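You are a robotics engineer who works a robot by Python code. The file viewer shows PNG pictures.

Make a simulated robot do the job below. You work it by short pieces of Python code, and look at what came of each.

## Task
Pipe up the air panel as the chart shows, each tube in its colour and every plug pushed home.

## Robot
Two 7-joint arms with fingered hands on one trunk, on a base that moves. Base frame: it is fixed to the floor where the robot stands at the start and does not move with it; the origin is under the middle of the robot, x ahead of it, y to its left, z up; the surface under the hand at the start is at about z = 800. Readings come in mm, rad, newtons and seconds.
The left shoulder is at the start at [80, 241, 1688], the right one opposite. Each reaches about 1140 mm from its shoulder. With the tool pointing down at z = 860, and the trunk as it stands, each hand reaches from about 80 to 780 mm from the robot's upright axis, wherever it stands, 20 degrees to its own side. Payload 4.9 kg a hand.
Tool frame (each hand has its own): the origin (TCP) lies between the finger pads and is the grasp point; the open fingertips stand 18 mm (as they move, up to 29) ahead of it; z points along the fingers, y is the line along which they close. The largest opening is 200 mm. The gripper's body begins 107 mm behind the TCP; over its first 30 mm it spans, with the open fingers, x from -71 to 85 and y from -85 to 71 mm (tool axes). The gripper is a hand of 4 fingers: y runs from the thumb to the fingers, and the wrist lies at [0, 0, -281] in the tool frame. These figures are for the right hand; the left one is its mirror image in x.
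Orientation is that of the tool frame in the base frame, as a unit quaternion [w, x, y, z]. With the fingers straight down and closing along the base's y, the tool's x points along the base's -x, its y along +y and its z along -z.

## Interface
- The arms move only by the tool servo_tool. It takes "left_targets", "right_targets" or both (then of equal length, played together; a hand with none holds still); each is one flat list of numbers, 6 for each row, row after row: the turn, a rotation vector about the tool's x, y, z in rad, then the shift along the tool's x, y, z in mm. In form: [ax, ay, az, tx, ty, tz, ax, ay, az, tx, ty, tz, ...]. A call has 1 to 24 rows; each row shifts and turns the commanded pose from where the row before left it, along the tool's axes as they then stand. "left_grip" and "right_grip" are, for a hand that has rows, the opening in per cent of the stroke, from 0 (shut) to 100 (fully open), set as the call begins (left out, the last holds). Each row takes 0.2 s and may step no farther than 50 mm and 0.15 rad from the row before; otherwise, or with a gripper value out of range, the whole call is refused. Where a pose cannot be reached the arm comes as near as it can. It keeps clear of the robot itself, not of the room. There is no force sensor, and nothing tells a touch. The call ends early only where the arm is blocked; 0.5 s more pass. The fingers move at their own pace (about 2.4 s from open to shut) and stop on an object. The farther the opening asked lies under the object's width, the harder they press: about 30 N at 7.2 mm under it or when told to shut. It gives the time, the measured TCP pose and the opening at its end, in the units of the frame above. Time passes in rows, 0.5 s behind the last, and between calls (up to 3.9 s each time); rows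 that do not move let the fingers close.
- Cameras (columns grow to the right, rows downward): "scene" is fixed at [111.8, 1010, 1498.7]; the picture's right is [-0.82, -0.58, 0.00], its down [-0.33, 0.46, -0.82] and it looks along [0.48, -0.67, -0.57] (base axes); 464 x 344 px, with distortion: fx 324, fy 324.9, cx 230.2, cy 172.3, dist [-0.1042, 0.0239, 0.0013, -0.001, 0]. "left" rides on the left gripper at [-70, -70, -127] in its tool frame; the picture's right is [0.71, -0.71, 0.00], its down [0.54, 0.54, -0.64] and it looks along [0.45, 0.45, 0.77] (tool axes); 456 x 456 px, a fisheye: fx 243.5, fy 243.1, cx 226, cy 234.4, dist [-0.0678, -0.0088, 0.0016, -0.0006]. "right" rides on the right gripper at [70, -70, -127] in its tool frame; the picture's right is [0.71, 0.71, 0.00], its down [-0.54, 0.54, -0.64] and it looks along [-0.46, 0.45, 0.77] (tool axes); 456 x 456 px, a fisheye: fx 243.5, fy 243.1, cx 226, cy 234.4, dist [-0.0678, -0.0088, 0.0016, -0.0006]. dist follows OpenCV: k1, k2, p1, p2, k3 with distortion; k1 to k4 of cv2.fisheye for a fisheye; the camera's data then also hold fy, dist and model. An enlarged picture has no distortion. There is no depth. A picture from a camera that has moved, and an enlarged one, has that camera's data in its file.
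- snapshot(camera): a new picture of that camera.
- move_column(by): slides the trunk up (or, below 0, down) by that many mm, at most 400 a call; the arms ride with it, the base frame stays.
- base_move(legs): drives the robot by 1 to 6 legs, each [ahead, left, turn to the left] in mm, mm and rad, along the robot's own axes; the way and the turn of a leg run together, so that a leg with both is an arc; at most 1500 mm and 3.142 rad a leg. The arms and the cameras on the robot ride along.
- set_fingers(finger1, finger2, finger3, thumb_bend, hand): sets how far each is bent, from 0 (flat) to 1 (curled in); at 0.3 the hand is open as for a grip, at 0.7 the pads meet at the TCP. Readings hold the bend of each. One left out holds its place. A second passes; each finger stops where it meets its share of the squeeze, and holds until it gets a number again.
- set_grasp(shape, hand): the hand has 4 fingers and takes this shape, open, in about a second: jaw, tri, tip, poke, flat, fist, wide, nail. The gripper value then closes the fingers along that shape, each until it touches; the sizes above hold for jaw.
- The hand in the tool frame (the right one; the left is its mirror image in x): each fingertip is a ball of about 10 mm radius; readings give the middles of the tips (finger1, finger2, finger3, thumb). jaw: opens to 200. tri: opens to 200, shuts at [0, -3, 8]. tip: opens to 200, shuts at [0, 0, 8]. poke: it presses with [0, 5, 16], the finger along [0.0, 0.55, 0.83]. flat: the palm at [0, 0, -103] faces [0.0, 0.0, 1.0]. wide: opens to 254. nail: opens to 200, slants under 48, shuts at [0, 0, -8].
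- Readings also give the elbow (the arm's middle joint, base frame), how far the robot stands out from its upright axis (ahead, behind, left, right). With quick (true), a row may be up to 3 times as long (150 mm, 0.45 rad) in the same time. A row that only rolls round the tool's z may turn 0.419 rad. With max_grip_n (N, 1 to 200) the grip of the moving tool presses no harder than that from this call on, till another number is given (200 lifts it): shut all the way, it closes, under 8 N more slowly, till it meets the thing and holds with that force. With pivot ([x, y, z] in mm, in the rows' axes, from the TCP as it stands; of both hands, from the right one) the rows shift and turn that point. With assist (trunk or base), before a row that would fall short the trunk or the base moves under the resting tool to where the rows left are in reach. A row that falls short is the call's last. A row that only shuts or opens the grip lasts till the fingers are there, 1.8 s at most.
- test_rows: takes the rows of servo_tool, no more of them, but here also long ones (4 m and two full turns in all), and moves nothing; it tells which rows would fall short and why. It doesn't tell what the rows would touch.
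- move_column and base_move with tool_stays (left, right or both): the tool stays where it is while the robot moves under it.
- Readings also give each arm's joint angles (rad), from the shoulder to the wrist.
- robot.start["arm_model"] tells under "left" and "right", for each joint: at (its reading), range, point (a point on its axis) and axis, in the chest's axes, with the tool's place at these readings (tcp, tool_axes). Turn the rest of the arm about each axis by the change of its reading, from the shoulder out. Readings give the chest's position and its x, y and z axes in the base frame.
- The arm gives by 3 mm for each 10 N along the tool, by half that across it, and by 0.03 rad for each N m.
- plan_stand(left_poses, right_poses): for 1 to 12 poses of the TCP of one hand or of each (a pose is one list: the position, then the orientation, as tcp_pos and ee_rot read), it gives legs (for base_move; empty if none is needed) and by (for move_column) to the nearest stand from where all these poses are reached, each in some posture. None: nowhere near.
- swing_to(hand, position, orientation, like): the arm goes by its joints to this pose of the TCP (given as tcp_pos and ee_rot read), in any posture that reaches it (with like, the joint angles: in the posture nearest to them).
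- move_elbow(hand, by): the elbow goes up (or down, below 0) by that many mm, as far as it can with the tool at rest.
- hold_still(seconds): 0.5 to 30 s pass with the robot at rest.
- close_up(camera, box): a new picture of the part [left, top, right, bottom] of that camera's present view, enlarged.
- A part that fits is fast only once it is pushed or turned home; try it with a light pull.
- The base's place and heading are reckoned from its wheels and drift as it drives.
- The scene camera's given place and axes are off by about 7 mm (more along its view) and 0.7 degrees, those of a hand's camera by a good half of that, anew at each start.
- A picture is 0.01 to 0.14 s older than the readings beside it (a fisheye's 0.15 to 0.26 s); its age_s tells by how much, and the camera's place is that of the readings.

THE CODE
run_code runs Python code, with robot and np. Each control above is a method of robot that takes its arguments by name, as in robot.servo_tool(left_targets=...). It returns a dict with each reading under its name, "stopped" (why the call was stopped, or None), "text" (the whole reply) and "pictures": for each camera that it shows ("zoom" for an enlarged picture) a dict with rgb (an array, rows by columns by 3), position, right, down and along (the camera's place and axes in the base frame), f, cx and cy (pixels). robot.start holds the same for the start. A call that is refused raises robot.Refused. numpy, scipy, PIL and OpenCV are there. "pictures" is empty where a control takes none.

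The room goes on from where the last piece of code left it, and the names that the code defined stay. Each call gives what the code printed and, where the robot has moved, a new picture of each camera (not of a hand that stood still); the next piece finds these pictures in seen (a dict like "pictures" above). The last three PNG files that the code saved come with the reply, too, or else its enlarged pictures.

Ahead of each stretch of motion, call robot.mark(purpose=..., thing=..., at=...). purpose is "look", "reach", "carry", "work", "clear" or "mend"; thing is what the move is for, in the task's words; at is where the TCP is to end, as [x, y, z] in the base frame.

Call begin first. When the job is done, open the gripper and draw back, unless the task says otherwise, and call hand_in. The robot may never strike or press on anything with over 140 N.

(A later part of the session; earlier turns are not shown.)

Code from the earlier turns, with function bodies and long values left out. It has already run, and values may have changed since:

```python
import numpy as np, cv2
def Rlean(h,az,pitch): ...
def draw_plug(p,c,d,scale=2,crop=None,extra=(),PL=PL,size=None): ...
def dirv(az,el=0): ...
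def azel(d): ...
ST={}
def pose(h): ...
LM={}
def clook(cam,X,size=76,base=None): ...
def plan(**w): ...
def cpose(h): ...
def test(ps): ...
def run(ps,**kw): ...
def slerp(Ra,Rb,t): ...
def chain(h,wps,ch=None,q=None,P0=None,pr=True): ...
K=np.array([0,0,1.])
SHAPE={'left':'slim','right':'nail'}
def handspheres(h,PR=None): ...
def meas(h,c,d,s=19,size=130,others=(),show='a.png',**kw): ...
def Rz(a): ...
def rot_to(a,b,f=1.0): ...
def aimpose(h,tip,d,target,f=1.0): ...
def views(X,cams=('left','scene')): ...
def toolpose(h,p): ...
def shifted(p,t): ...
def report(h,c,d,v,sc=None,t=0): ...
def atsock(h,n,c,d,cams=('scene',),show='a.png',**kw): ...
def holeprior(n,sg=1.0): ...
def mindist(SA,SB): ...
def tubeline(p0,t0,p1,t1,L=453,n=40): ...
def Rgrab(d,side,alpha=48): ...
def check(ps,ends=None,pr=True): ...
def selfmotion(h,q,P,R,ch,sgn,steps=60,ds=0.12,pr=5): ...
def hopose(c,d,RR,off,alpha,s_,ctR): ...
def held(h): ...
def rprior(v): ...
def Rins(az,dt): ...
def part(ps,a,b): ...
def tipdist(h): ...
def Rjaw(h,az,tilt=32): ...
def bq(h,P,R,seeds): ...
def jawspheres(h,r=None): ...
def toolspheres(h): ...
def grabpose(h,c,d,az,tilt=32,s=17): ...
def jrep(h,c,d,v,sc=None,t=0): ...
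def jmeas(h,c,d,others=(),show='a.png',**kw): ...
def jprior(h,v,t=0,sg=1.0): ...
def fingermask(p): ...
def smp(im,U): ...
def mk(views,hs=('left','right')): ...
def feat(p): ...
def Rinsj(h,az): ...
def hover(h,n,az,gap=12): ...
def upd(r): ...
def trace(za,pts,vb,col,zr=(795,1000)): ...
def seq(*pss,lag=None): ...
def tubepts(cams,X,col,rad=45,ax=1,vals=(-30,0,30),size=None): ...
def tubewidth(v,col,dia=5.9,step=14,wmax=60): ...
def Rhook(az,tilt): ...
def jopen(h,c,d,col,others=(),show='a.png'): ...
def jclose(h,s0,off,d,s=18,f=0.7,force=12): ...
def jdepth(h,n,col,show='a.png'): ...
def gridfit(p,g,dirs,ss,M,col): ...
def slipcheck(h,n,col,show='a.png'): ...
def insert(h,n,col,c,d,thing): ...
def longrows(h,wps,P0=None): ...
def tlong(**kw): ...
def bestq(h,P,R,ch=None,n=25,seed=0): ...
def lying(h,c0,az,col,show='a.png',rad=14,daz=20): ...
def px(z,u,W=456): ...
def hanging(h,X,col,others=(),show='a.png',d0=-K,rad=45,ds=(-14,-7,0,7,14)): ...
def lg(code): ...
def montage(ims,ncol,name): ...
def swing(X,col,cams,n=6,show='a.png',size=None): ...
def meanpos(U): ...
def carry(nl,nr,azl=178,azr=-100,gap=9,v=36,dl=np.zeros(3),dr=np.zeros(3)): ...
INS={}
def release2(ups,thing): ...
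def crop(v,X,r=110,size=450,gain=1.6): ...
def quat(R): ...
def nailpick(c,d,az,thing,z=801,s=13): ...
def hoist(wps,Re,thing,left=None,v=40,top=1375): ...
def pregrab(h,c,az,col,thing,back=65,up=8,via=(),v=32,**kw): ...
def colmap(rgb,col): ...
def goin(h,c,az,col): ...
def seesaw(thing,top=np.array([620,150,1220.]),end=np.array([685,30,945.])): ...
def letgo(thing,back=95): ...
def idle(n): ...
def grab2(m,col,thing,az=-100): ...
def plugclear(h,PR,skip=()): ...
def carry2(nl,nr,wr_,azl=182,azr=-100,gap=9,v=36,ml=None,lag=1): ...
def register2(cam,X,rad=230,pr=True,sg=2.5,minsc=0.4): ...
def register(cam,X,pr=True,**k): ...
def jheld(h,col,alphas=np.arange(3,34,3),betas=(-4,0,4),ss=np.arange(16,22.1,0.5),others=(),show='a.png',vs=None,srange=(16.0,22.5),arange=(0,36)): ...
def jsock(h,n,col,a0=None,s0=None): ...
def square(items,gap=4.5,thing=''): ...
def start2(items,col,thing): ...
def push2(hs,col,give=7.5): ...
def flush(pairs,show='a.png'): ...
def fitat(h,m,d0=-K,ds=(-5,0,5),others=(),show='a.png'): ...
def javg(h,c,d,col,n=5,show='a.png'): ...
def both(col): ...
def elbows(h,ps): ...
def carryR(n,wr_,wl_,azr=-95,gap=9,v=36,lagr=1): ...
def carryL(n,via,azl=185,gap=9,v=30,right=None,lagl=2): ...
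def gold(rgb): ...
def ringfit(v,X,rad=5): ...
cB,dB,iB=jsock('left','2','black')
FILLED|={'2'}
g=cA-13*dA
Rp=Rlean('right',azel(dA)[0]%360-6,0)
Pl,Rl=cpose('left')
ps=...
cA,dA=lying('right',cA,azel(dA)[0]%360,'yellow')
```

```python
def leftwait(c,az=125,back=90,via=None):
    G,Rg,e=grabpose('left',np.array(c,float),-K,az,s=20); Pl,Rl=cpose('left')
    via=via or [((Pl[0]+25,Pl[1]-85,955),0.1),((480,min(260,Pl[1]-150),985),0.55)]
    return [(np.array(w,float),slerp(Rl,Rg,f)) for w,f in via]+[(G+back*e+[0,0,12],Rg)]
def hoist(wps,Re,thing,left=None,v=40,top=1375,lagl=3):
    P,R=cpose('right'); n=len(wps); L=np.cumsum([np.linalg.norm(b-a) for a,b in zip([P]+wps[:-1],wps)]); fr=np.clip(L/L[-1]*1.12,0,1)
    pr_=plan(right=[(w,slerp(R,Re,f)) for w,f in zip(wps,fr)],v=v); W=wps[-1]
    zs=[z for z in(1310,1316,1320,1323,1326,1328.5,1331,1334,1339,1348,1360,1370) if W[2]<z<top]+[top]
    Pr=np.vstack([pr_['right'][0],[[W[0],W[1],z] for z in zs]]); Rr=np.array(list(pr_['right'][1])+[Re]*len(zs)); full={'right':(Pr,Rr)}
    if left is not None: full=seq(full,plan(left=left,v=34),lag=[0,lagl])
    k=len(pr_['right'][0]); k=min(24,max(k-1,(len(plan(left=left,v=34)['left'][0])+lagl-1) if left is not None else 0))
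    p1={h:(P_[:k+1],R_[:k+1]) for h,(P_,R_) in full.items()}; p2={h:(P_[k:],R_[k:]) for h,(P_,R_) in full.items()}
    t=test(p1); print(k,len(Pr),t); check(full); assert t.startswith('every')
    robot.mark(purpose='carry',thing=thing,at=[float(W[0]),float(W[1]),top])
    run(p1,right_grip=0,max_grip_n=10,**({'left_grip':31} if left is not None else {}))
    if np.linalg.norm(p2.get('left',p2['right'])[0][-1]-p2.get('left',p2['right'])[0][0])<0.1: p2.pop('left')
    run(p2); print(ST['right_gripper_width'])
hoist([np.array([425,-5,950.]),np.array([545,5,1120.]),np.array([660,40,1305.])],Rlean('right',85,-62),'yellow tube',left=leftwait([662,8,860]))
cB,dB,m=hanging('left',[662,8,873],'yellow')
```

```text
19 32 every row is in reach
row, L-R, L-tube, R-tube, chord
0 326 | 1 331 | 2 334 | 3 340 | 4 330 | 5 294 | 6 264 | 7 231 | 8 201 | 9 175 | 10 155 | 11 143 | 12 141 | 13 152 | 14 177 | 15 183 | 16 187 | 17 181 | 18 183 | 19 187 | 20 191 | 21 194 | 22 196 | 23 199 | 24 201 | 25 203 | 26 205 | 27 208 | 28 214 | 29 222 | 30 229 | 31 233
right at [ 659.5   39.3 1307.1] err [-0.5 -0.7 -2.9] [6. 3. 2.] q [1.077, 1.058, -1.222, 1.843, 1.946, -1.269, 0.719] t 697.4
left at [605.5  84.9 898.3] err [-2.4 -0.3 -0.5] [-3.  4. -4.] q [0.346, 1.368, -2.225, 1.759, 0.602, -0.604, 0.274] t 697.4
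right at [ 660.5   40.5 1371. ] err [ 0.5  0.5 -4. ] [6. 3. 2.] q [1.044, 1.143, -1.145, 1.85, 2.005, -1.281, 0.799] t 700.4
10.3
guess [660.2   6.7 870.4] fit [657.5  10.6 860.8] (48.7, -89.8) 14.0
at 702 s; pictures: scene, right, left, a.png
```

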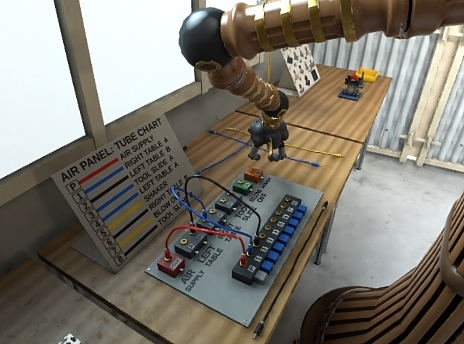

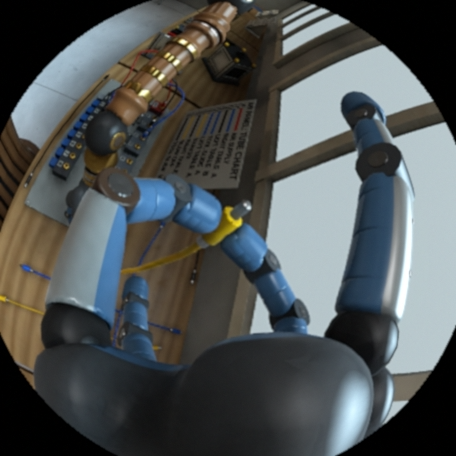

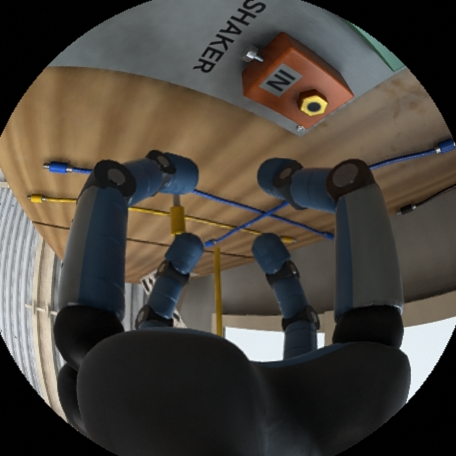

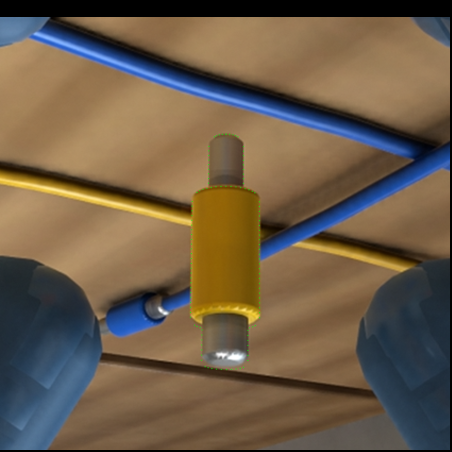

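```python
def calm(maxn=90):
    t0=None
    for i in range(maxn):
        t=robot.snapshot(camera='scene').get('time')
        if t is not None and t==t0: break
        t0=t
    print('calm after',i,t)
calm()
cB,dB,m=hanging('left',[662,8,873],'yellow')
```

```text
calm after 89 None
guess [661.8   7.9 867.5] fit [659.6  11.  858. ] (-54.9, -86.2) 14.4
at 717 s; pictures: a.png
```

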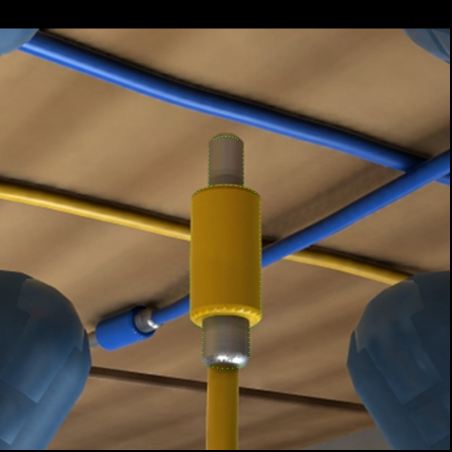

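```python
def calm(): idle(60)
def take(h,c,az,col,thing,s=19.5):
    G,Rg,e=grabpose(h,np.array(c,float),-K,az,s=20); G=G-(pose(h)[0]-cpose(h)[0])*0.8
    ps=plan(**{h:[(G+35*e,Rg),(G,Rg)]},v=18); t=test(ps); assert t.startswith('every'),t
    robot.mark(purpose='reach',thing=thing,at=G.tolist()); run(ps)
    c2,d2,s0,off=javg(h,np.array(c,float),-K,col,show='b.png')
    if np.linalg.norm(off)<9 and abs(s0-20)<7:
        jclose(h,s0,off,d2,s=s); return jheld(h,col,arange=(10,36))
    print('NOT CLOSED'); return c2,d2
cB,dB=take('left',cB,125,'yellow','lower plug of the yellow tube')
```

```text
left at [660.   14.1 884.5] err [ 0.9 -0.7 -0.8] [-1.  4. -2.] q [0.143, 1.375, -2.211, 1.503, 0.791, -0.504, 0.201] t 719.0
[[-7.5, -8.2, 24.6], [-7.5, -8.2, 24.6]]
s 19.9 off [-0.6 -1.2 -0.7] alpha 29.8
left at [659.9  14.7 884.6] err [ 1.1 -1.1 -0.2] [-1.  4. -3.] q [0.145, 1.374, -2.211, 1.503, 0.787, -0.503, 0.201] t 719.6
left at [657.9  13.9 884. ] err [-0.9 -1.9 -0.8] [-1.  4. -3.] q [0.145, 1.374, -2.211, 1.504, 0.785, -0.504, 0.201] t 720.9
[[-13.9, -0.1, 8.2], [0.2, 14.1, 8.7], [15.5, -0.7, 7.9], [-0.3, -15.1, 6.3]] 12.1
[(1778, 19, 18.6), (1777, 19, 18.6), (1777, 19, 18.6), (1773, 19, 18.7), (1431, 27, 18.7), (1404, 27, 18.7), (1372, 26, 18.6)]
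left plug [664.    8.2 859.5] (-46.0, -77.2) 1778 | tool [-3.7 -5.2 25.3] [-0.21 -0.26  0.94] alpha 19.4 toward -129 | s 18.3 xy [ 0.1 -0.4]
at 721 s; pictures: scene, left, b.png, a.png
```

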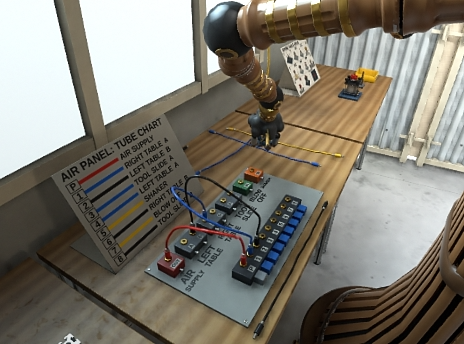

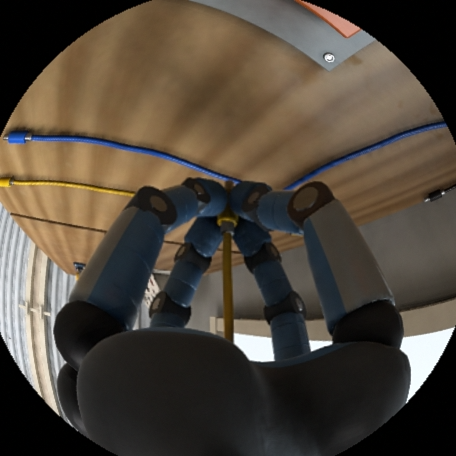

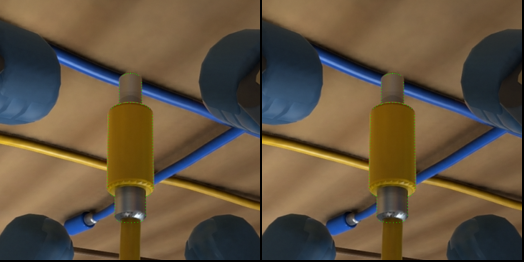

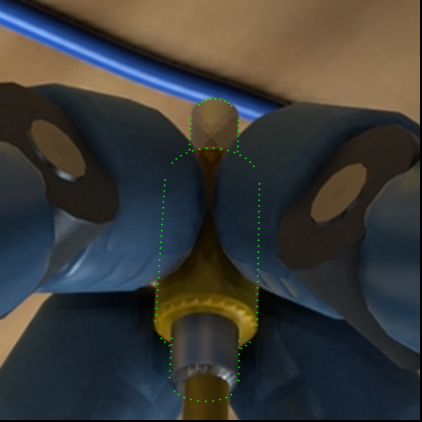

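```python
ps=seesaw('yellow tube',end=np.array([600,-12,942.]))
robot.mark(purpose='carry',thing='yellow tube',at=[620,150,1220]); run(ps); print(ST['right_gripper_width'],ST['left_gripper_width'])
```

```text
18 every row is in reach
row, L-R, L-tube, R-tube, chord
0 173 | 1 178 | 2 190 | 3 193 | 4 196 | 5 201 | 6 197 | 7 170 | 8 151 | 9 146 | 10 136 | 11 139 | 12 136 | 13 131 | 14 135 | 15 150 | 16 172 | 17 182 | 18 188
[490, 476, 450, 416, 377, 342, 311, 283, 257, 234, 216, 206, 205, 213, 229, 252, 281, 308, 322]
right at [598.4 -10.8 941.1] err [-1.6  1.2 -0.9] [2. 2. 1.] q [1.25, 0.803, -1.674, 1.826, 1.164, -1.337, -1.632] t 725.1
left at [ 619.4  151.4 1219.4] err [-0.6  1.4 -0.6] [ 3.  3. -3.] q [0.721, 1.731, -1.878, 2.286, 0.663, -0.723, 0.422] t 725.1
8.7 12.3
at 725 s; pictures: scene, right, left
```

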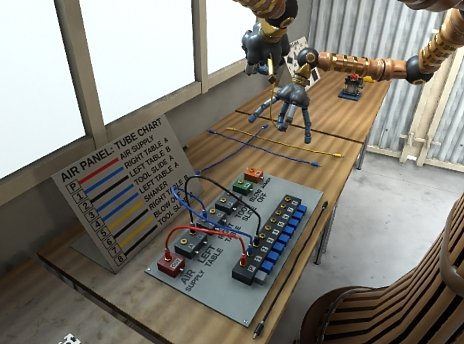

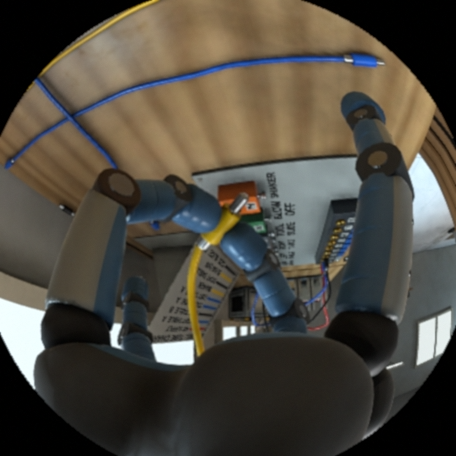

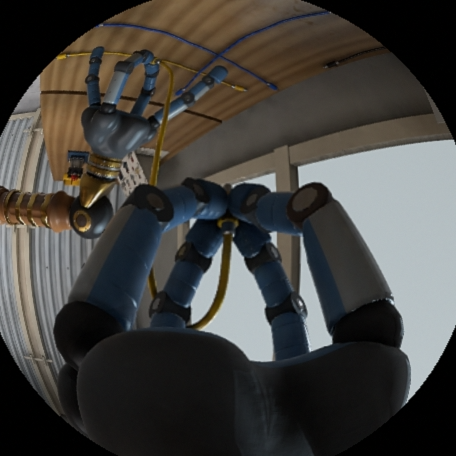

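```python
letgo('yellow tube plug',back=60); calm()
U=swing(np.array([590,50,885.]),'yellow',('right','scene'),n=2,show='b.png'); m=meanpos(U); print(m.round(1))
cA,dA=fitat('right',m,others=('scene',))
```

```text
right at [590.2 -68.5 932.1] err [ 0.6  2.6 -1.9] [2. 3. 1.] q [1.382, 0.796, -1.681, 1.775, 1.267, -1.33, -1.813] t 728.0
right [[565, 62, 917], [565, 62, 917]]
scene [[572, 27, 907], [572, 27, 907]]
[563.9  47.6 920. ]
fit [564.3  36.3 912.1] (-118.4, -85.5) 18.9
at 741 s; pictures: scene, right, b.png, a.png
```

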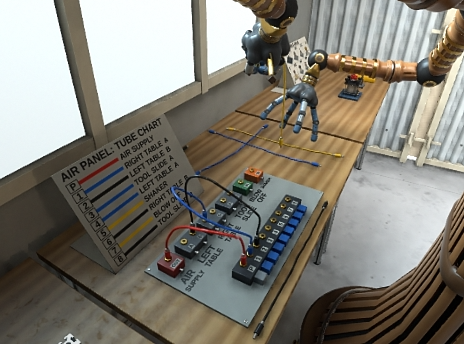

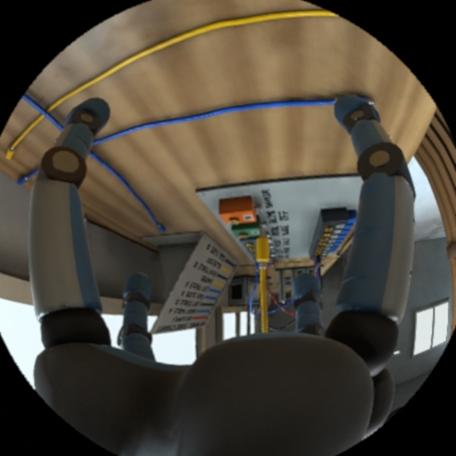

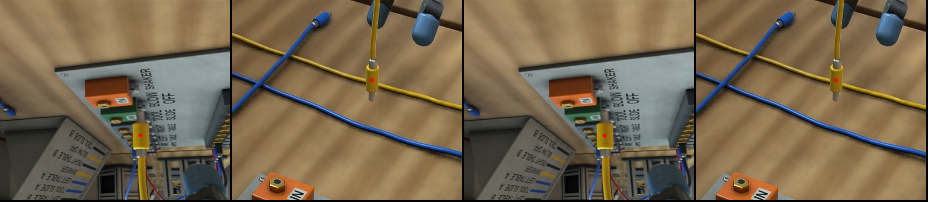

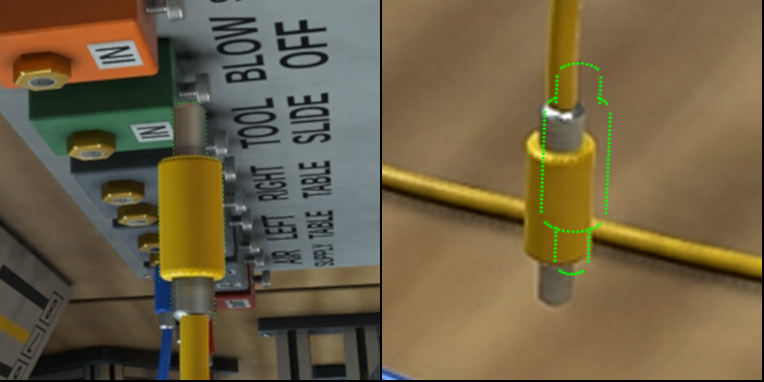

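```python
def take2(c,col,thing,az=-100,s=19.5,n=13):
    h='right'; G,Rg,e=grabpose(h,np.array(c,float),-K,az,s=20); G=G-(pose(h)[0]-cpose(h)[0])*[0.7,0.7,0.5]
    P0=cpose(h)[0]; b=max(60,(P0-G)@e-12)
    p1=plan(right=[(G+b*e+[0,0,3],Rg),(G+45*e,Rg),(G,Rg)],n=n); P_,R_=p1['right']
    # slow start, so that the fingers have narrowed before they reach the tube
    L=np.r_[0,np.cumsum(np.linalg.norm(np.diff(P_,axis=0),axis=1))]; u=np.linspace(0,1,n+1); w=(u**1.9*(3-2*u**0.95)); w=w/w[-1]*L[-1]
    idx=np.interp(w,L,np.arange(n+1)); ps={h:(np.array([[np.interp(i,np.arange(n+1),P_[:,k]) for k in range(3)] for i in idx]),np.array([slerp(R_[0],Rg,min(1,i/5)) for i in range(n+1)]))}
    t=test(ps); assert t.startswith('every'),t; print([int((p-G)@e) for p in ps[h][0]])
    robot.mark(purpose='reach',thing=thing,at=G.tolist()); run(ps,right_grip=31)
    c2,d2,s0,off=javg(h,np.array(c,float),-K,col,show='b.png')
    if np.linalg.norm(off)<9 and abs(s0-20)<7:
        jclose(h,s0,off,d2,s=s); c3=jheld(h,col,arange=(10,36),show=None); c4=jheld('left',col,show=None,arange=(4,30))
        vr=views(pose('right')[0]+12*pose('right')[1][:,2],('right',))[0]; vl=views(pose('left')[0]+12*pose('left')[1][:,2],('left',))[0]
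        montage([draw_plug(vl,*c4,3,30,size=380),draw_plug(vr,*c3,3,30,size=380)],2,'a.png'); return c3
    print('NOT CLOSED'); return c2,d2
cA,dA=take2([564,41,910.],'yellow','hanging plug of the yellow tube')
```

```text
[99, 100, 100, 99, 96, 87, 72, 57, 42, 28, 17, 7, 2, 0]
right at [563.1  37.1 934.4] err [ 0.2  2.1 -3.3] [ 2.  4. -1.] q [1.33, 0.723, -1.759, 1.913, 1.115, -1.312, -1.6] t 744.1
[[2.7, -2.0, 26.5], [2.7, -2.0, 26.4]]
s 16.9 off [-4.5  4.8  4.7] alpha 35.9
right at [563.   43.4 937.4] err [-0.8  2.6 -2.5] [2. 3. 1.] q [1.314, 0.721, -1.751, 1.916, 1.112, -1.316, -1.588] t 745.2
right at [563.   43.4 937.4] err [-0.8  2.6 -2.5] [2. 3. 1.] q [1.314, 0.721, -1.751, 1.916, 1.112, -1.314, -1.588] t 746.6
[[13.8, -0.2, 7.8], [0.6, 15.1, 7.9], [-15.8, -1.1, 6.7], [0.5, -14.8, 8.3]] 11.9
[(1347, 32, 22.9), (820, 15, 22.4), (678, 14, 16.5), (675, 12, 16.6), (348, 5, 20.8), (309, 8, 21.1), (264, 9, 21.9)]
right plug [564.   45.3 910.3] (171.4, -87.8) 1347 | tool [ 8.3 -9.1 27. ] [ 0.4  -0.35  0.85] alpha 32.2 toward -41 | s 22.5 xy [-0.7 -1.2]
[(1291, 13, 18.0), (1289, 13, 18.0), (1285, 13, 18.0), (1266, 13, 18.0), (1229, 13, 18.0), (1139, 5, 16.5), (1068, 6, 16.7)]
left plug [ 630.4  138.7 1198.9] (-47.1, -55.3) 1291 | tool [-2.3 -3.3 24.8] [-0.15 -0.17  0.97] alpha 13.1 toward -132 | s 17.3 xy [ 0.3 -0.4]
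at 747 s; pictures: scene, right, b.png, a.png
```

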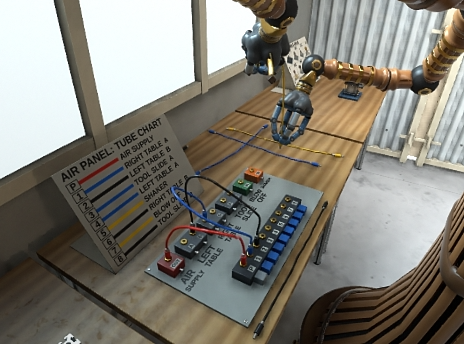

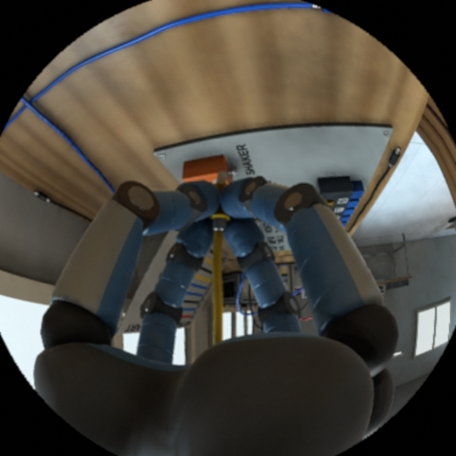

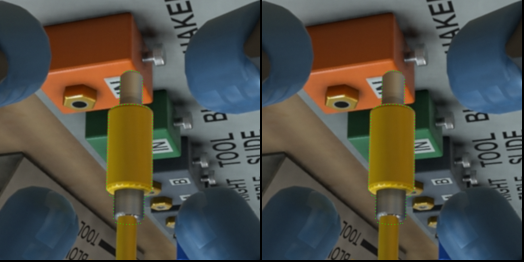

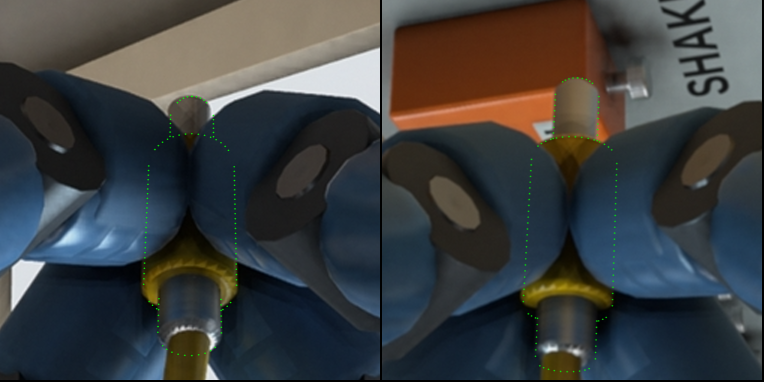

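```python
P_,R_=hover('right','SHK',-100,-13); S=handspheres('right',(P_,R_)); print((S[:,2]-S[:,3]).min().round(1))
ps,Hr=carryR('SHK',[(-25,-65,45),(-3,-8,22)],[(np.array([660,280,1170.]),Rjaw('left',132,46))],azr=-100,v=22,lagr=0)
robot.mark(purpose='carry',thing='yellow tube to the shaker',at=Hr.tolist())
run(ps)
cA,dA,iA=jsock('right','SHK','yellow'); montage([iA],2,'a.png')
```

```text
851.1
8 every row is in reach
row, L-R, L-tube, R-tube, chord
0 165 | 1 162 | 2 157 | 3 153 | 4 150 | 5 150 | 6 156 | 7 163 | 8 167
[305, 301, 293, 286, 281, 280, 285, 295, 303]
(array([ 0.91,  1.79, -2.05,  2.17,  0.7 , -0.4 ,  0.24]), array([ 367.,  754., 1572.]))
left at [ 659.5  279.9 1169.6] err [-0.5 -0.1 -0.4] [2. 1. 3.] q [0.918, 1.789, -2.026, 2.201, 0.7, -0.438, 0.244] t 749.4
right at [609.3 162.2 891.4] err [-0.1  1.  -4.2] [1. 6. 2.] q [0.974, 0.642, -1.639, 1.735, 0.972, -1.199, -1.491] t 749.4
reg right [2.2 0.5 1.5] sd [0.5 2.  1.4] [('SHK', 0.57, 0.0)]
[(2143, 25, 25.4), (1937, 28, 24.3), (1921, 28, 24.2), (1915, 28, 24.1), (1578, 34, 23.5), (1568, 26, 25.2), (1564, 25, 25.5)]
right plug [611.8 170.3 862.3] (95.1, -82.9) 2143 | tool [ 7.1 -7.1 30.6] [ 0.34 -0.26  0.9 ] alpha 25.4 toward -37 | s 25.0 xy [-1.5 -0.7]
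tip-hole [-2.3  6.6  3.6] (95.1, -82.9)
at 752 s; pictures: scene, right, left, a.png
```

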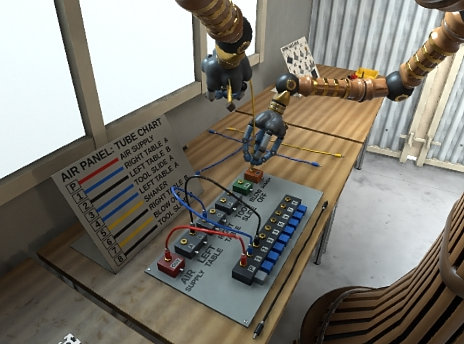

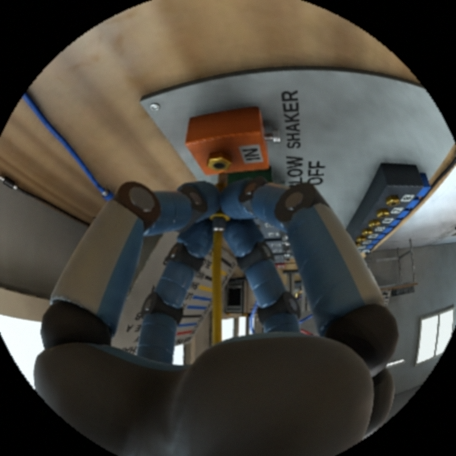

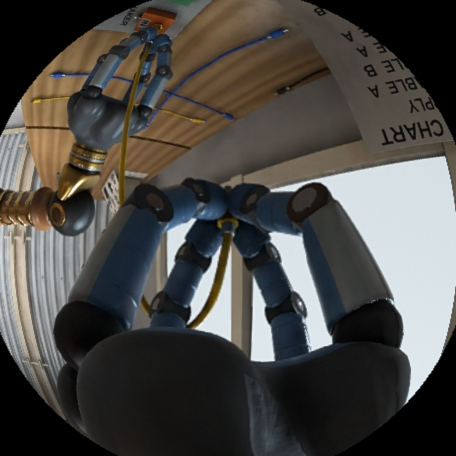

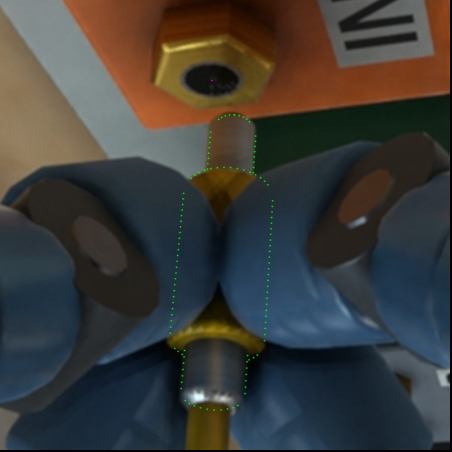

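```python
cA,dA,iA=jsock('right','SHK','yellow'); tl=register('left',LM['SHK']); vl=shifted(clook('left',LM['SHK']+[0,0,15],76),tl); ts=register('scene',LM['SHK']); vs_=shifted(clook('scene',LM['SHK']+[0,0,15],60),ts)
montage([iA,draw_plug(vl,cA,dA,3,30,size=450,extra=[LM['SHK']]),draw_plug(vs_,cA,dA,3,30,size=450,extra=[LM['SHK']])],3,'a.png'); print(ST['right_fingertips'])
```

```text
reg right [2.3 0.5 1.5] sd [0.5 2.  1.4] [('SHK', 0.54, 0.0)]
[(2086, 25, 25.6), (2084, 25, 25.6), (2084, 25, 25.6), (2079, 25, 25.6), (1864, 28, 24.4), (1683, 21, 25.9), (1546, 25, 25.9)]
right plug [612.1 170.5 862.1] (91.0, -82.6) 2086 | tool [ 6.8 -7.2 30.9] [ 0.33 -0.26  0.91] alpha 24.9 toward -38 | s 25.2 xy [-1.5 -0.7]
tip-hole [-2.   6.9  3.4] (91.0, -82.6)
reg left [0. 0. 0.] sd [2.5 2.5 2.5] []
reg scene [0. 0. 0.] sd [1.9 2.1 2.1] [('7', 0.44, 0.1), ('8', 0.43, 0.0), ('TSA', 0.41, 0.1)]
[[13.0, 0.6, 6.9], [0.1, 14.7, 8.3], [-15.3, 0.4, 6.7], [0.1, -13.5, 8.2]]
at 768 s; pictures: a.png
```

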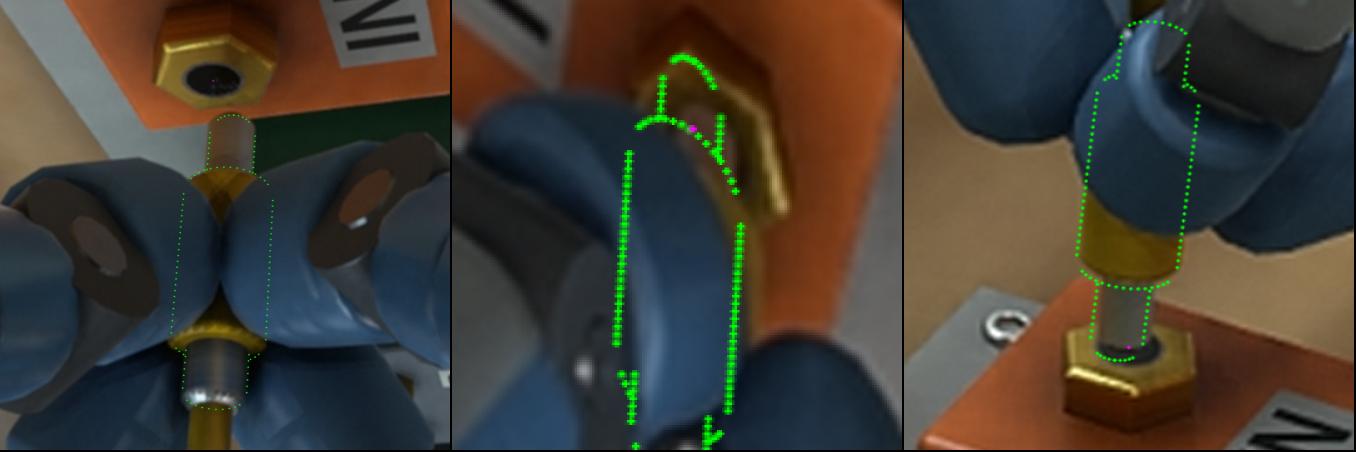

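```python
def jsock2(h,n,col,other='scene'):
    c,d,im=jsock(h,n,col); t=register(other,LM[n],pr=False) if other!='scene' else np.zeros(3); v=shifted(clook(other,LM[n]+[0,0,12],60 if other=='scene' else 76),t)
    montage([im,draw_plug(v,c,d,3,26,size=450,extra=[LM[n]])],2,'a.png'); return c,d
square([('right','SHK',cA+[0,-1.2,0.7],dA)],gap=5)
cA,dA=jsock2('right','SHK','yellow')
```

```text
right at [610.  163.8 894.6] err [-1.3  2.7 -2.6] [3. 2. 2.] q [0.894, 0.686, -1.634, 1.759, 0.874, -1.278, -1.375] t 773.3
reg right [2.5 1.5 0.4] sd [0.3 1.1 0.9] [('8', 0.42, 0.6), ('SHK', 0.93, 0.0)]
[(1662, 22, 25.8), (1647, 22, 25.8), (1606, 20, 26.0), (1601, 20, 26.0), (1598, 20, 26.0), (1595, 19, 26.2), (1593, 19, 26.2)]
right plug [613.7 168.5 863.2] (78.4, -87.3) 1662 | tool [ 6.5 -6.7 31.5] [ 0.31 -0.23  0.92] alpha 22.4 toward -37 | s 25.5 xy [-1.3 -1. ]
tip-hole [-0.4  2.8  5.5] (78.4, -87.3)
at 782 s; pictures: scene, right, a.png
```

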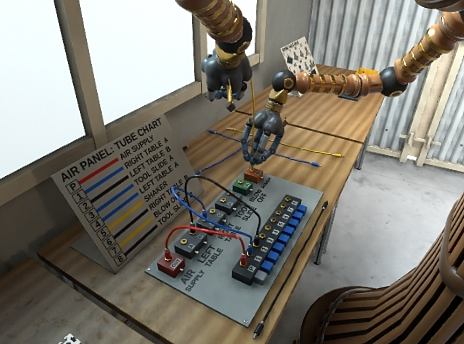

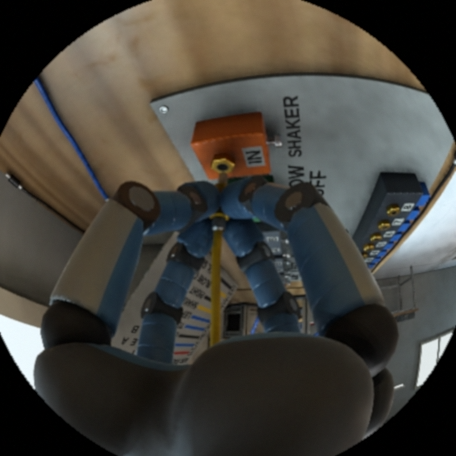

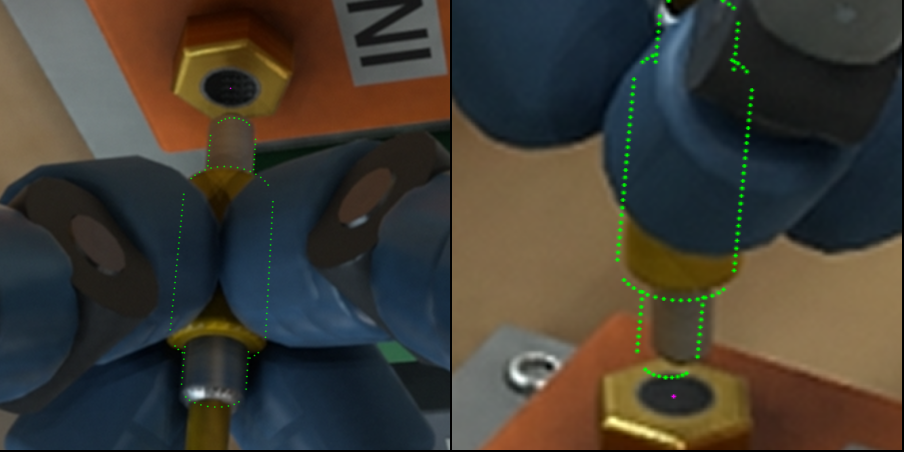

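```python
if start2([('right','SHK',cA+[-0.3,-1.5,0.9],-K*0.6+0.4*dA)],'yellow','yellow tube plug into the shaker'): push2(('right',),'yellow',give=8)
z=clook('scene',LM['SHK']+[0,0,10],60); montage([crop(z,LM['SHK']+[0,0,8],r=70,size=400,gain=1.2)],1,'c.png')
```

```text
right at [610.6 162.4 884.2] err [-1.6  1.3 -0.6] [1. 2. 2.] q [0.876, 0.684, -1.634, 1.733, 0.864, -1.274, -1.375] t 783.8
right no-slip tip-hole [ 1.3  1.7 -4.8] slip 0.5 give 2.0
right at [612.9 161.8 874.2] err [0.7 0.7 4.4] [ 4. -2.  4.] q [0.878, 0.675, -1.641, 1.712, 0.857, -1.255, -1.391] t 789.6
right gap if no slip -2.0 give 7.0
at 794 s; pictures: scene, right, b.png, a.png, c.png
```

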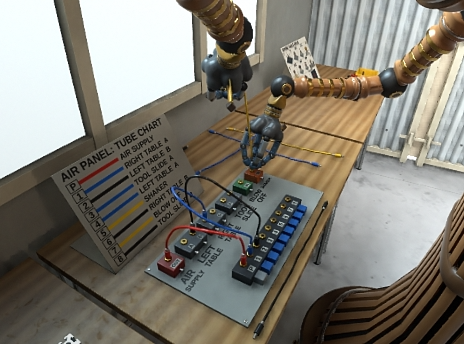

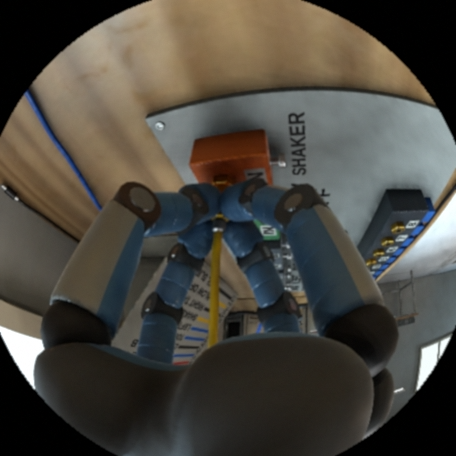

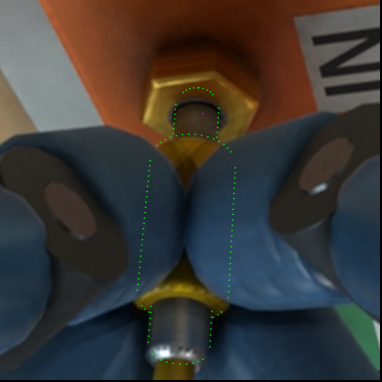

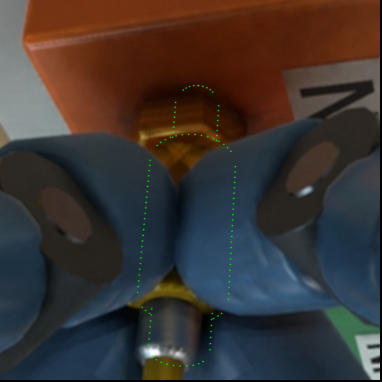

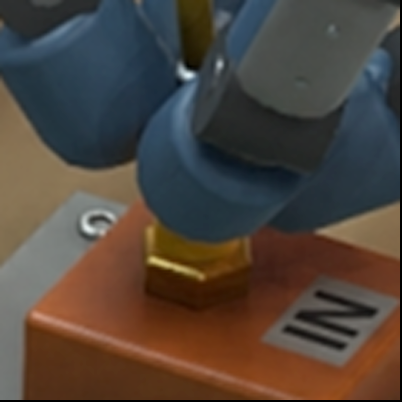

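```python
release2({'right':INS['right'][-1]+1.0},'yellow tube plug in the shaker'); FILLED|={'SHK'}
flush([('right','SHK')],'b.png')
Pr,Rr=cpose('right'); e=dirv(-100)
run(plan(right=[(Pr+8*e+[0,0,24],Rr),(Pr+80*e+[0,0,50],Rr)],v=22))
cA,dA=lying('right',[780,-245,805.8],268,'blue',rad=24,daz=30)
```

```text
right at [612.4 161.5 874.2] err [ 0.2  0.4 -3.6] [1. 7. 1.] q [0.874, 0.679, -1.637, 1.716, 0.857, -1.264, -1.384] t 795.6
right at [611.7 163.4 875.9] err [-0.5  2.3 -1.9] [2. 5. 0.] q [0.874, 0.677, -1.639, 1.717, 0.857, -1.262, -1.384] t 797.1
right at [597.2  83.5 924.7] err [-1.1  1.2 -3.1] [2. 5. 0.] q [1.086, 0.733, -1.688, 1.864, 0.939, -1.342, -1.445] t 802.3
plug [ 756.  -269.   805.8] (-122.0, -0.0) 0.0 (0, 0, nan)
Traceback (most recent call last):
  File "code302", line 5, in <module>
    cA,dA=lying('right',[780,-245,805.8],268,'blue',rad=24,daz=30)
          ~~~~~^^^^^^^^^^^^^^^^^^^^^^^^^^^^^^^^^^^^^^^^^^^^^^^^^^^
  File "code207", line 6, in lying
    montage([draw_plug(v,c,d,3,45,size=500)],1,show); return c,d
             ~~~~~~~~~^^^^^^^^^^^^^^^^^^^^^
cv2.error: OpenCV(4.12.0) :-1: error: (-5:Bad argument) in function 'circle'
> Overload resolution failed:
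>  - Can't parse 'center'. Sequence item with index 0 has a wrong type
>  - Can't parse 'center'. Sequence item with index 0 has a wrong type
at 804 s; pictures: scene, right, b.png
```

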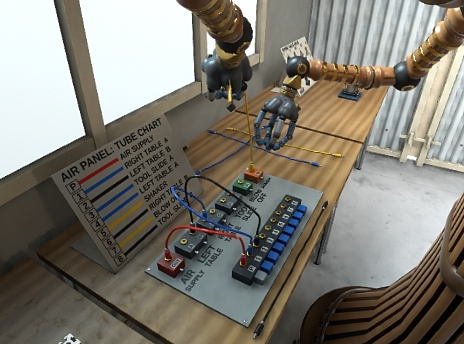

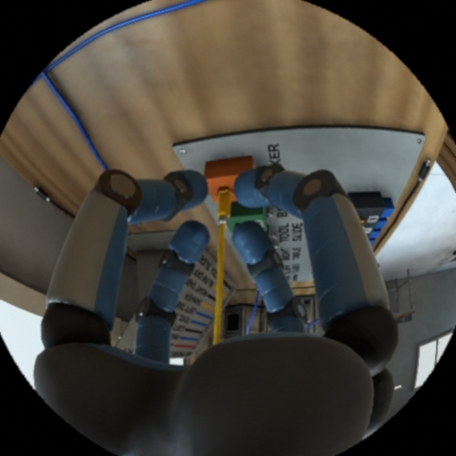

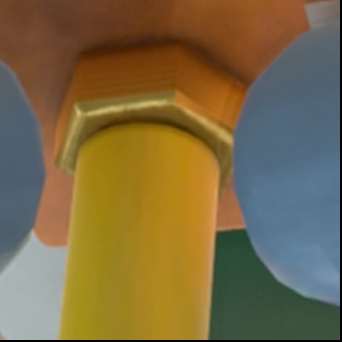

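```python
cA,dA=lying('left',[780,-245,805.8],268,'blue',rad=24,daz=30)
g=cA-13*dA; azp=azel(dA)[0]%360; Rp=Rlean('right',azp+7,0); Pr,Rr=cpose('right')
r=tlong(right=[(np.array([700,-100,950.]),slerp(Rr,Rp,0.6)),(np.array([g[0],g[1],905.]),Rp),(np.array([g[0],g[1],801.]),Rp)])
chain('right',[(np.array([700,-100,950.]),slerp(Rr,Rp,0.6)),(np.array([g[0],g[1],905.]),Rp),(np.array([g[0],g[1],801.]),Rp)])
```

```text
plug [ 792.1 -248.4  805.8] (-84.5, -0.1) 1.39 (104, 107, 0.07)
right hand would fall short: row 2, 3 (row 2: joint 7 at its end (1 is at the shoulder); short by 15.0 mm and 0.035 rad; another posture of the arm reaches the last pose; with assist the robot looks for a place from which the rows are in reach)
right fingertips at the last pose, as now bent (base frame): [[795.0, -259.0, 790.0], [764.0, -239.0, 790.0], [784.0, -208.0, 790.0], [815.0, -228.0, 790.0]]
right [ 700. -100.  950.] q [ 0.92  1.11 -1.64  1.47  1.27 -1.38 -2.34] worst 0.0 marg 0.63 elbow [ 342. -345. 1289.] wrist [ 703. -149. 1226.]
right [ 791. -235.  905.] q [ 0.73  1.22 -1.75  0.93  1.38 -1.23 -3.  ] worst 26.4 marg 0.0 elbow [ 408. -299. 1332.] wrist [ 791. -235. 1186.]
right [ 791. -235.  801.] q [ 0.54  1.12 -1.83  0.55  1.53 -1.06 -3.  ] worst 83.0 marg 0.0 elbow [ 430. -223. 1286.] wrist [ 790. -235. 1082.]
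at 811 s; pictures: scene, a.png
```

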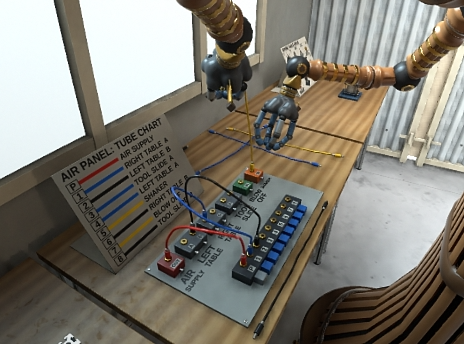

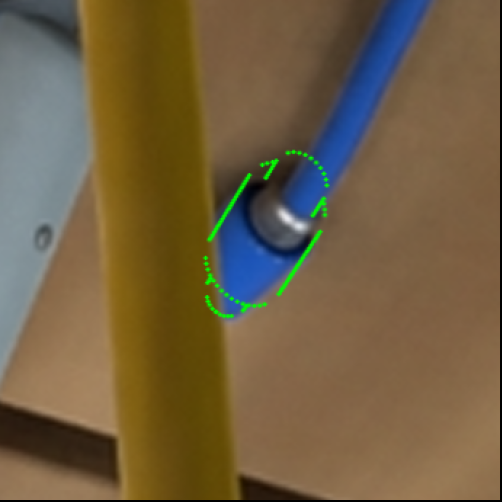

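```python
g=np.array([791,-238,801.]); Rp=Rlean('right',88,0); Rt=Rlean('right',225,62)
Rend=[Rjaw('right',-100,28)@Rz(a) for a in(90,-90)]; print([azel(R_[:,0]) for R_ in Rend]); Rend=min(Rend,key=lambda R_:abs(azel(R_[:,0])[0]-125))
W=[(np.array([700,-100,950.]),slerp(Rr,Rp,0.6)),(g+[0,0,104],Rp),(g,Rp),(np.array([770,-200,950.]),Rlean('right',110,15)),(np.array([720,-90,1130.]),Rlean('right',165,42)),(np.array([680,20,1305.]),Rt),(np.array([680,20,1375.]),Rt),(np.array([650,-90,1160.]),slerp(Rt,Rend,0.5)),(np.array([555,-15,942.]),Rend),(np.array([564,37,935.]),Rjaw('right',-100,32))]
r=tlong(right=W); chain('right',W)
Pr,Rr=cpose('right')
ps,Hl,ok=carryL('5',[((540,320,1070),0.45)],azl=160,right=[W[0],W[1]],lagl=0)
print([int(np.linalg.norm(p-LM['SHK']-35*K)) for p in ps['left'][0]])
```

```text
[(128.6, 19.4), (-51.4, -19.4)]
every row is in reach
right fingertips at the last pose, as now bent (base frame): [[543.0, 30.0, 916.0], [548.0, 61.0, 936.0], [584.0, 55.0, 936.0], [579.0, 24.0, 916.0]]
right [ 700. -100.  950.] q [ 1.    0.77 -1.38  1.64  0.8  -1.56 -0.36] worst 0.0 marg 0.45 elbow [ 276. -297. 1178.] wrist [ 654. -131. 1225.]
right [ 791. -238.  905.] q [ 0.69  0.96 -1.17  0.93  0.85 -1.49  0.17] worst 0.0 marg 0.45 elbow [ 382. -263. 1248.] wrist [ 791. -238. 1186.]
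right [ 791. -238.  801.] q [ 0.52  0.94 -1.14  0.53  0.89 -1.23  0.03] worst 0.0 marg 0.5 elbow [ 410. -204. 1243.] wrist [ 791. -238. 1082.]
right [ 770. -200.  950.] q [ 0.79  0.97 -1.4   1.31  0.69 -1.6   0.12] worst 0.0 marg 0.41 elbow [ 362. -288. 1247.] wrist [ 745. -132. 1221.]
right [ 720.  -90. 1130.] q [ 1.04  1.22 -1.73  2.12  0.47 -1.47 -0.2 ] worst 0.0 marg 0.4 elbow [ 315. -391. 1330.] wrist [ 539.  -41. 1339.]
right [ 680.   20. 1305.] q [ 1.27  1.6  -1.73  2.24  1.07 -0.39 -1.08] worst 0.0 marg 0.28 elbow [ 238. -468. 1496.] wrist [ 505. -155. 1437.]
right [ 680.   20. 1375.] q [ 1.28  1.72 -1.62  2.24  1.27 -0.39 -1.13] worst 0.0 marg 0.32 elbow [ 233. -465. 1556.] wrist [ 505. -155. 1507.]
right [ 650.  -90. 1160.] q [ 1.36  1.42 -1.75  2.13  1.3  -0.82 -0.62] worst 0.0 marg 0.31 elbow [ 202. -474. 1415.] wrist [ 520. -210. 1378.]
right [555. -15. 942.] q [ 1.27  1.08 -1.94  1.92  1.29 -1.05  0.08] worst 0.0 marg 0.44 elbow [ 222. -409. 1266.] wrist [ 532. -145. 1190.]
right [564.  37. 935.] q [ 1.17  1.1  -1.98  1.89  1.32 -0.91 -1.44] worst 0.0 marg 0.59 elbow [ 257. -397. 1274.] wrist [ 538. -109. 1173.]
20 every row is in reach plugclear 49.5
row, L-R, L-tube, R-tube, chord
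0 198 | 1 203 | 2 201 | 3 206 | 4 216 | 5 232 | 6 254 | 7 279 | 8 310 | 9 336 | 10 359 | 11 379 | 12 399 | 13 422 | 14 444 | 15 466 | 16 479 | 17 495 | 18 512 | 19 528 | 20 536
[316, 307, 292, 280, 269, 261, 256, 254, 258, 265, 272, 277, 276, 276, 273, 272, 272, 272, 272, 272, 272]
at 817 s; pictures: scene
```

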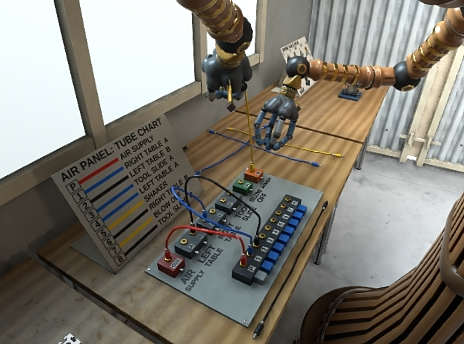

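```python
robot.mark(purpose='carry',thing='yellow tube to port 5',at=Hl.tolist())
upd(robot.set_grasp(shape='nail',hand='right')); SHAPE['right']='nail'
run(ps,right_grip=13,max_grip_n=12)
cB,dB,iB=jsock('left','5','yellow'); montage([iB],1,'b.png')
cA,dA=lying('right',[792,-250,805.8],274,'blue')
```

```text
left at [414.2 351.6 893.7] err [-0.6 -1.7  2.3] [-1. -1. -2.] q [0.876, 1.351, -2.419, 2.29, 0.532, -1.1, 0.661] t 824.1
right at [ 789.1 -237.4  901. ] err [-1.9  0.6 -4. ] [-1.  1.  4.] q [0.675, 0.888, -1.009, 0.963, 0.714, -1.548, 0.126] t 824.1
reg left [ 2.2 -0.5  0.8] sd [0.6 0.2 0.8] [('3', 0.73, 0.1), ('4', 0.7, 0.1), ('5', 0.62, 0.0), ('BLOW', 0.63, 0.4)]
[(1107, 10, 16.7), (1086, 7, 16.4), (1083, 7, 16.3), (1078, 11, 16.9), (986, 11, 16.6), (980, 11, 16.5), (932, 6, 16.3)]
left plug [417.  349.6 868.9] (-73.0, -83.1) 1107 | tool [-1.3 -1.6 23.2] [-0.17 -0.05  0.98] alpha 10.1 toward -163 | s 15.4 xy [ 1.3 -0.8]
tip-hole [-1.4 -4.4 11. ] (-73.0, -83.1)
plug [ 785.5 -250.   805.8] (-93.5, -0.0) 1.66 (102, 106, 0.09)
at 824 s; pictures: scene, right, left, b.png, a.png
```

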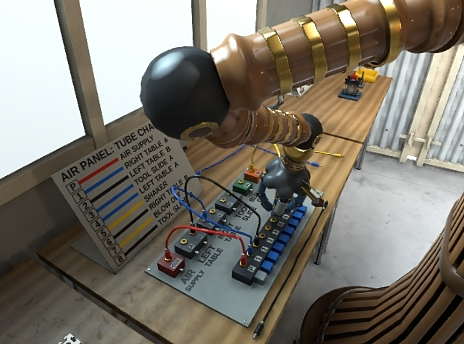

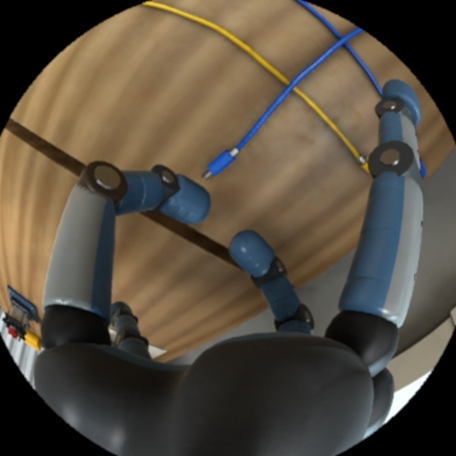

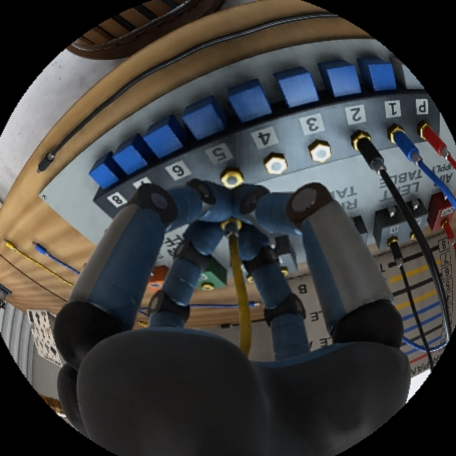

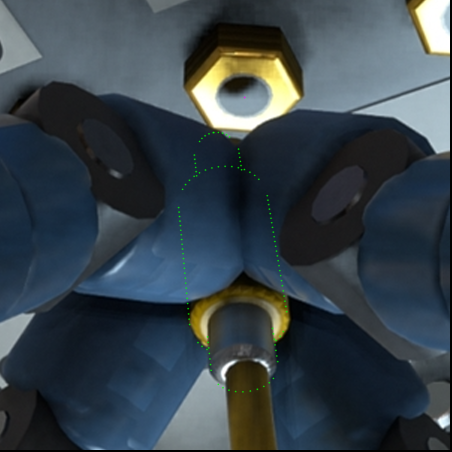

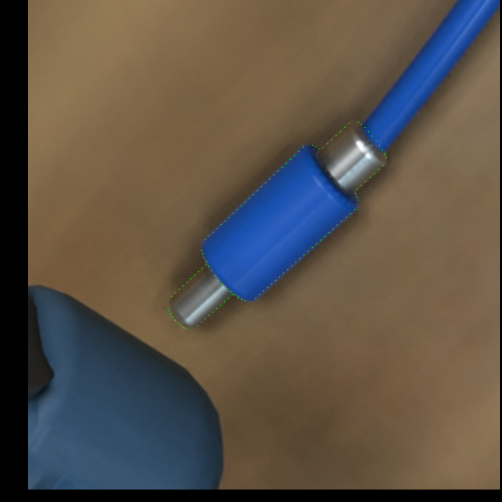

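```python
tB=register('left',LM['5'],pr=False); vl=shifted(views(LM['5']+[0,0,20],('left',))[0],tB); vs_=clook('scene',LM['5']+[0,0,12],60)
montage([crop(vl,LM['5']+[0,0,25],r=140,size=520,gain=1.7),crop(vs_,LM['5']+[0,0,12],r=80,size=520,gain=1.3)],2,'a.png'); print(ST['left_fingertips'])
```

```text
[[-10.3, -3.1, 5.2], [-2.0, 12.4, 7.0], [17.3, 2.4, 7.1], [-0.2, -13.3, 7.6]]
at 824 s; pictures: a.png
```

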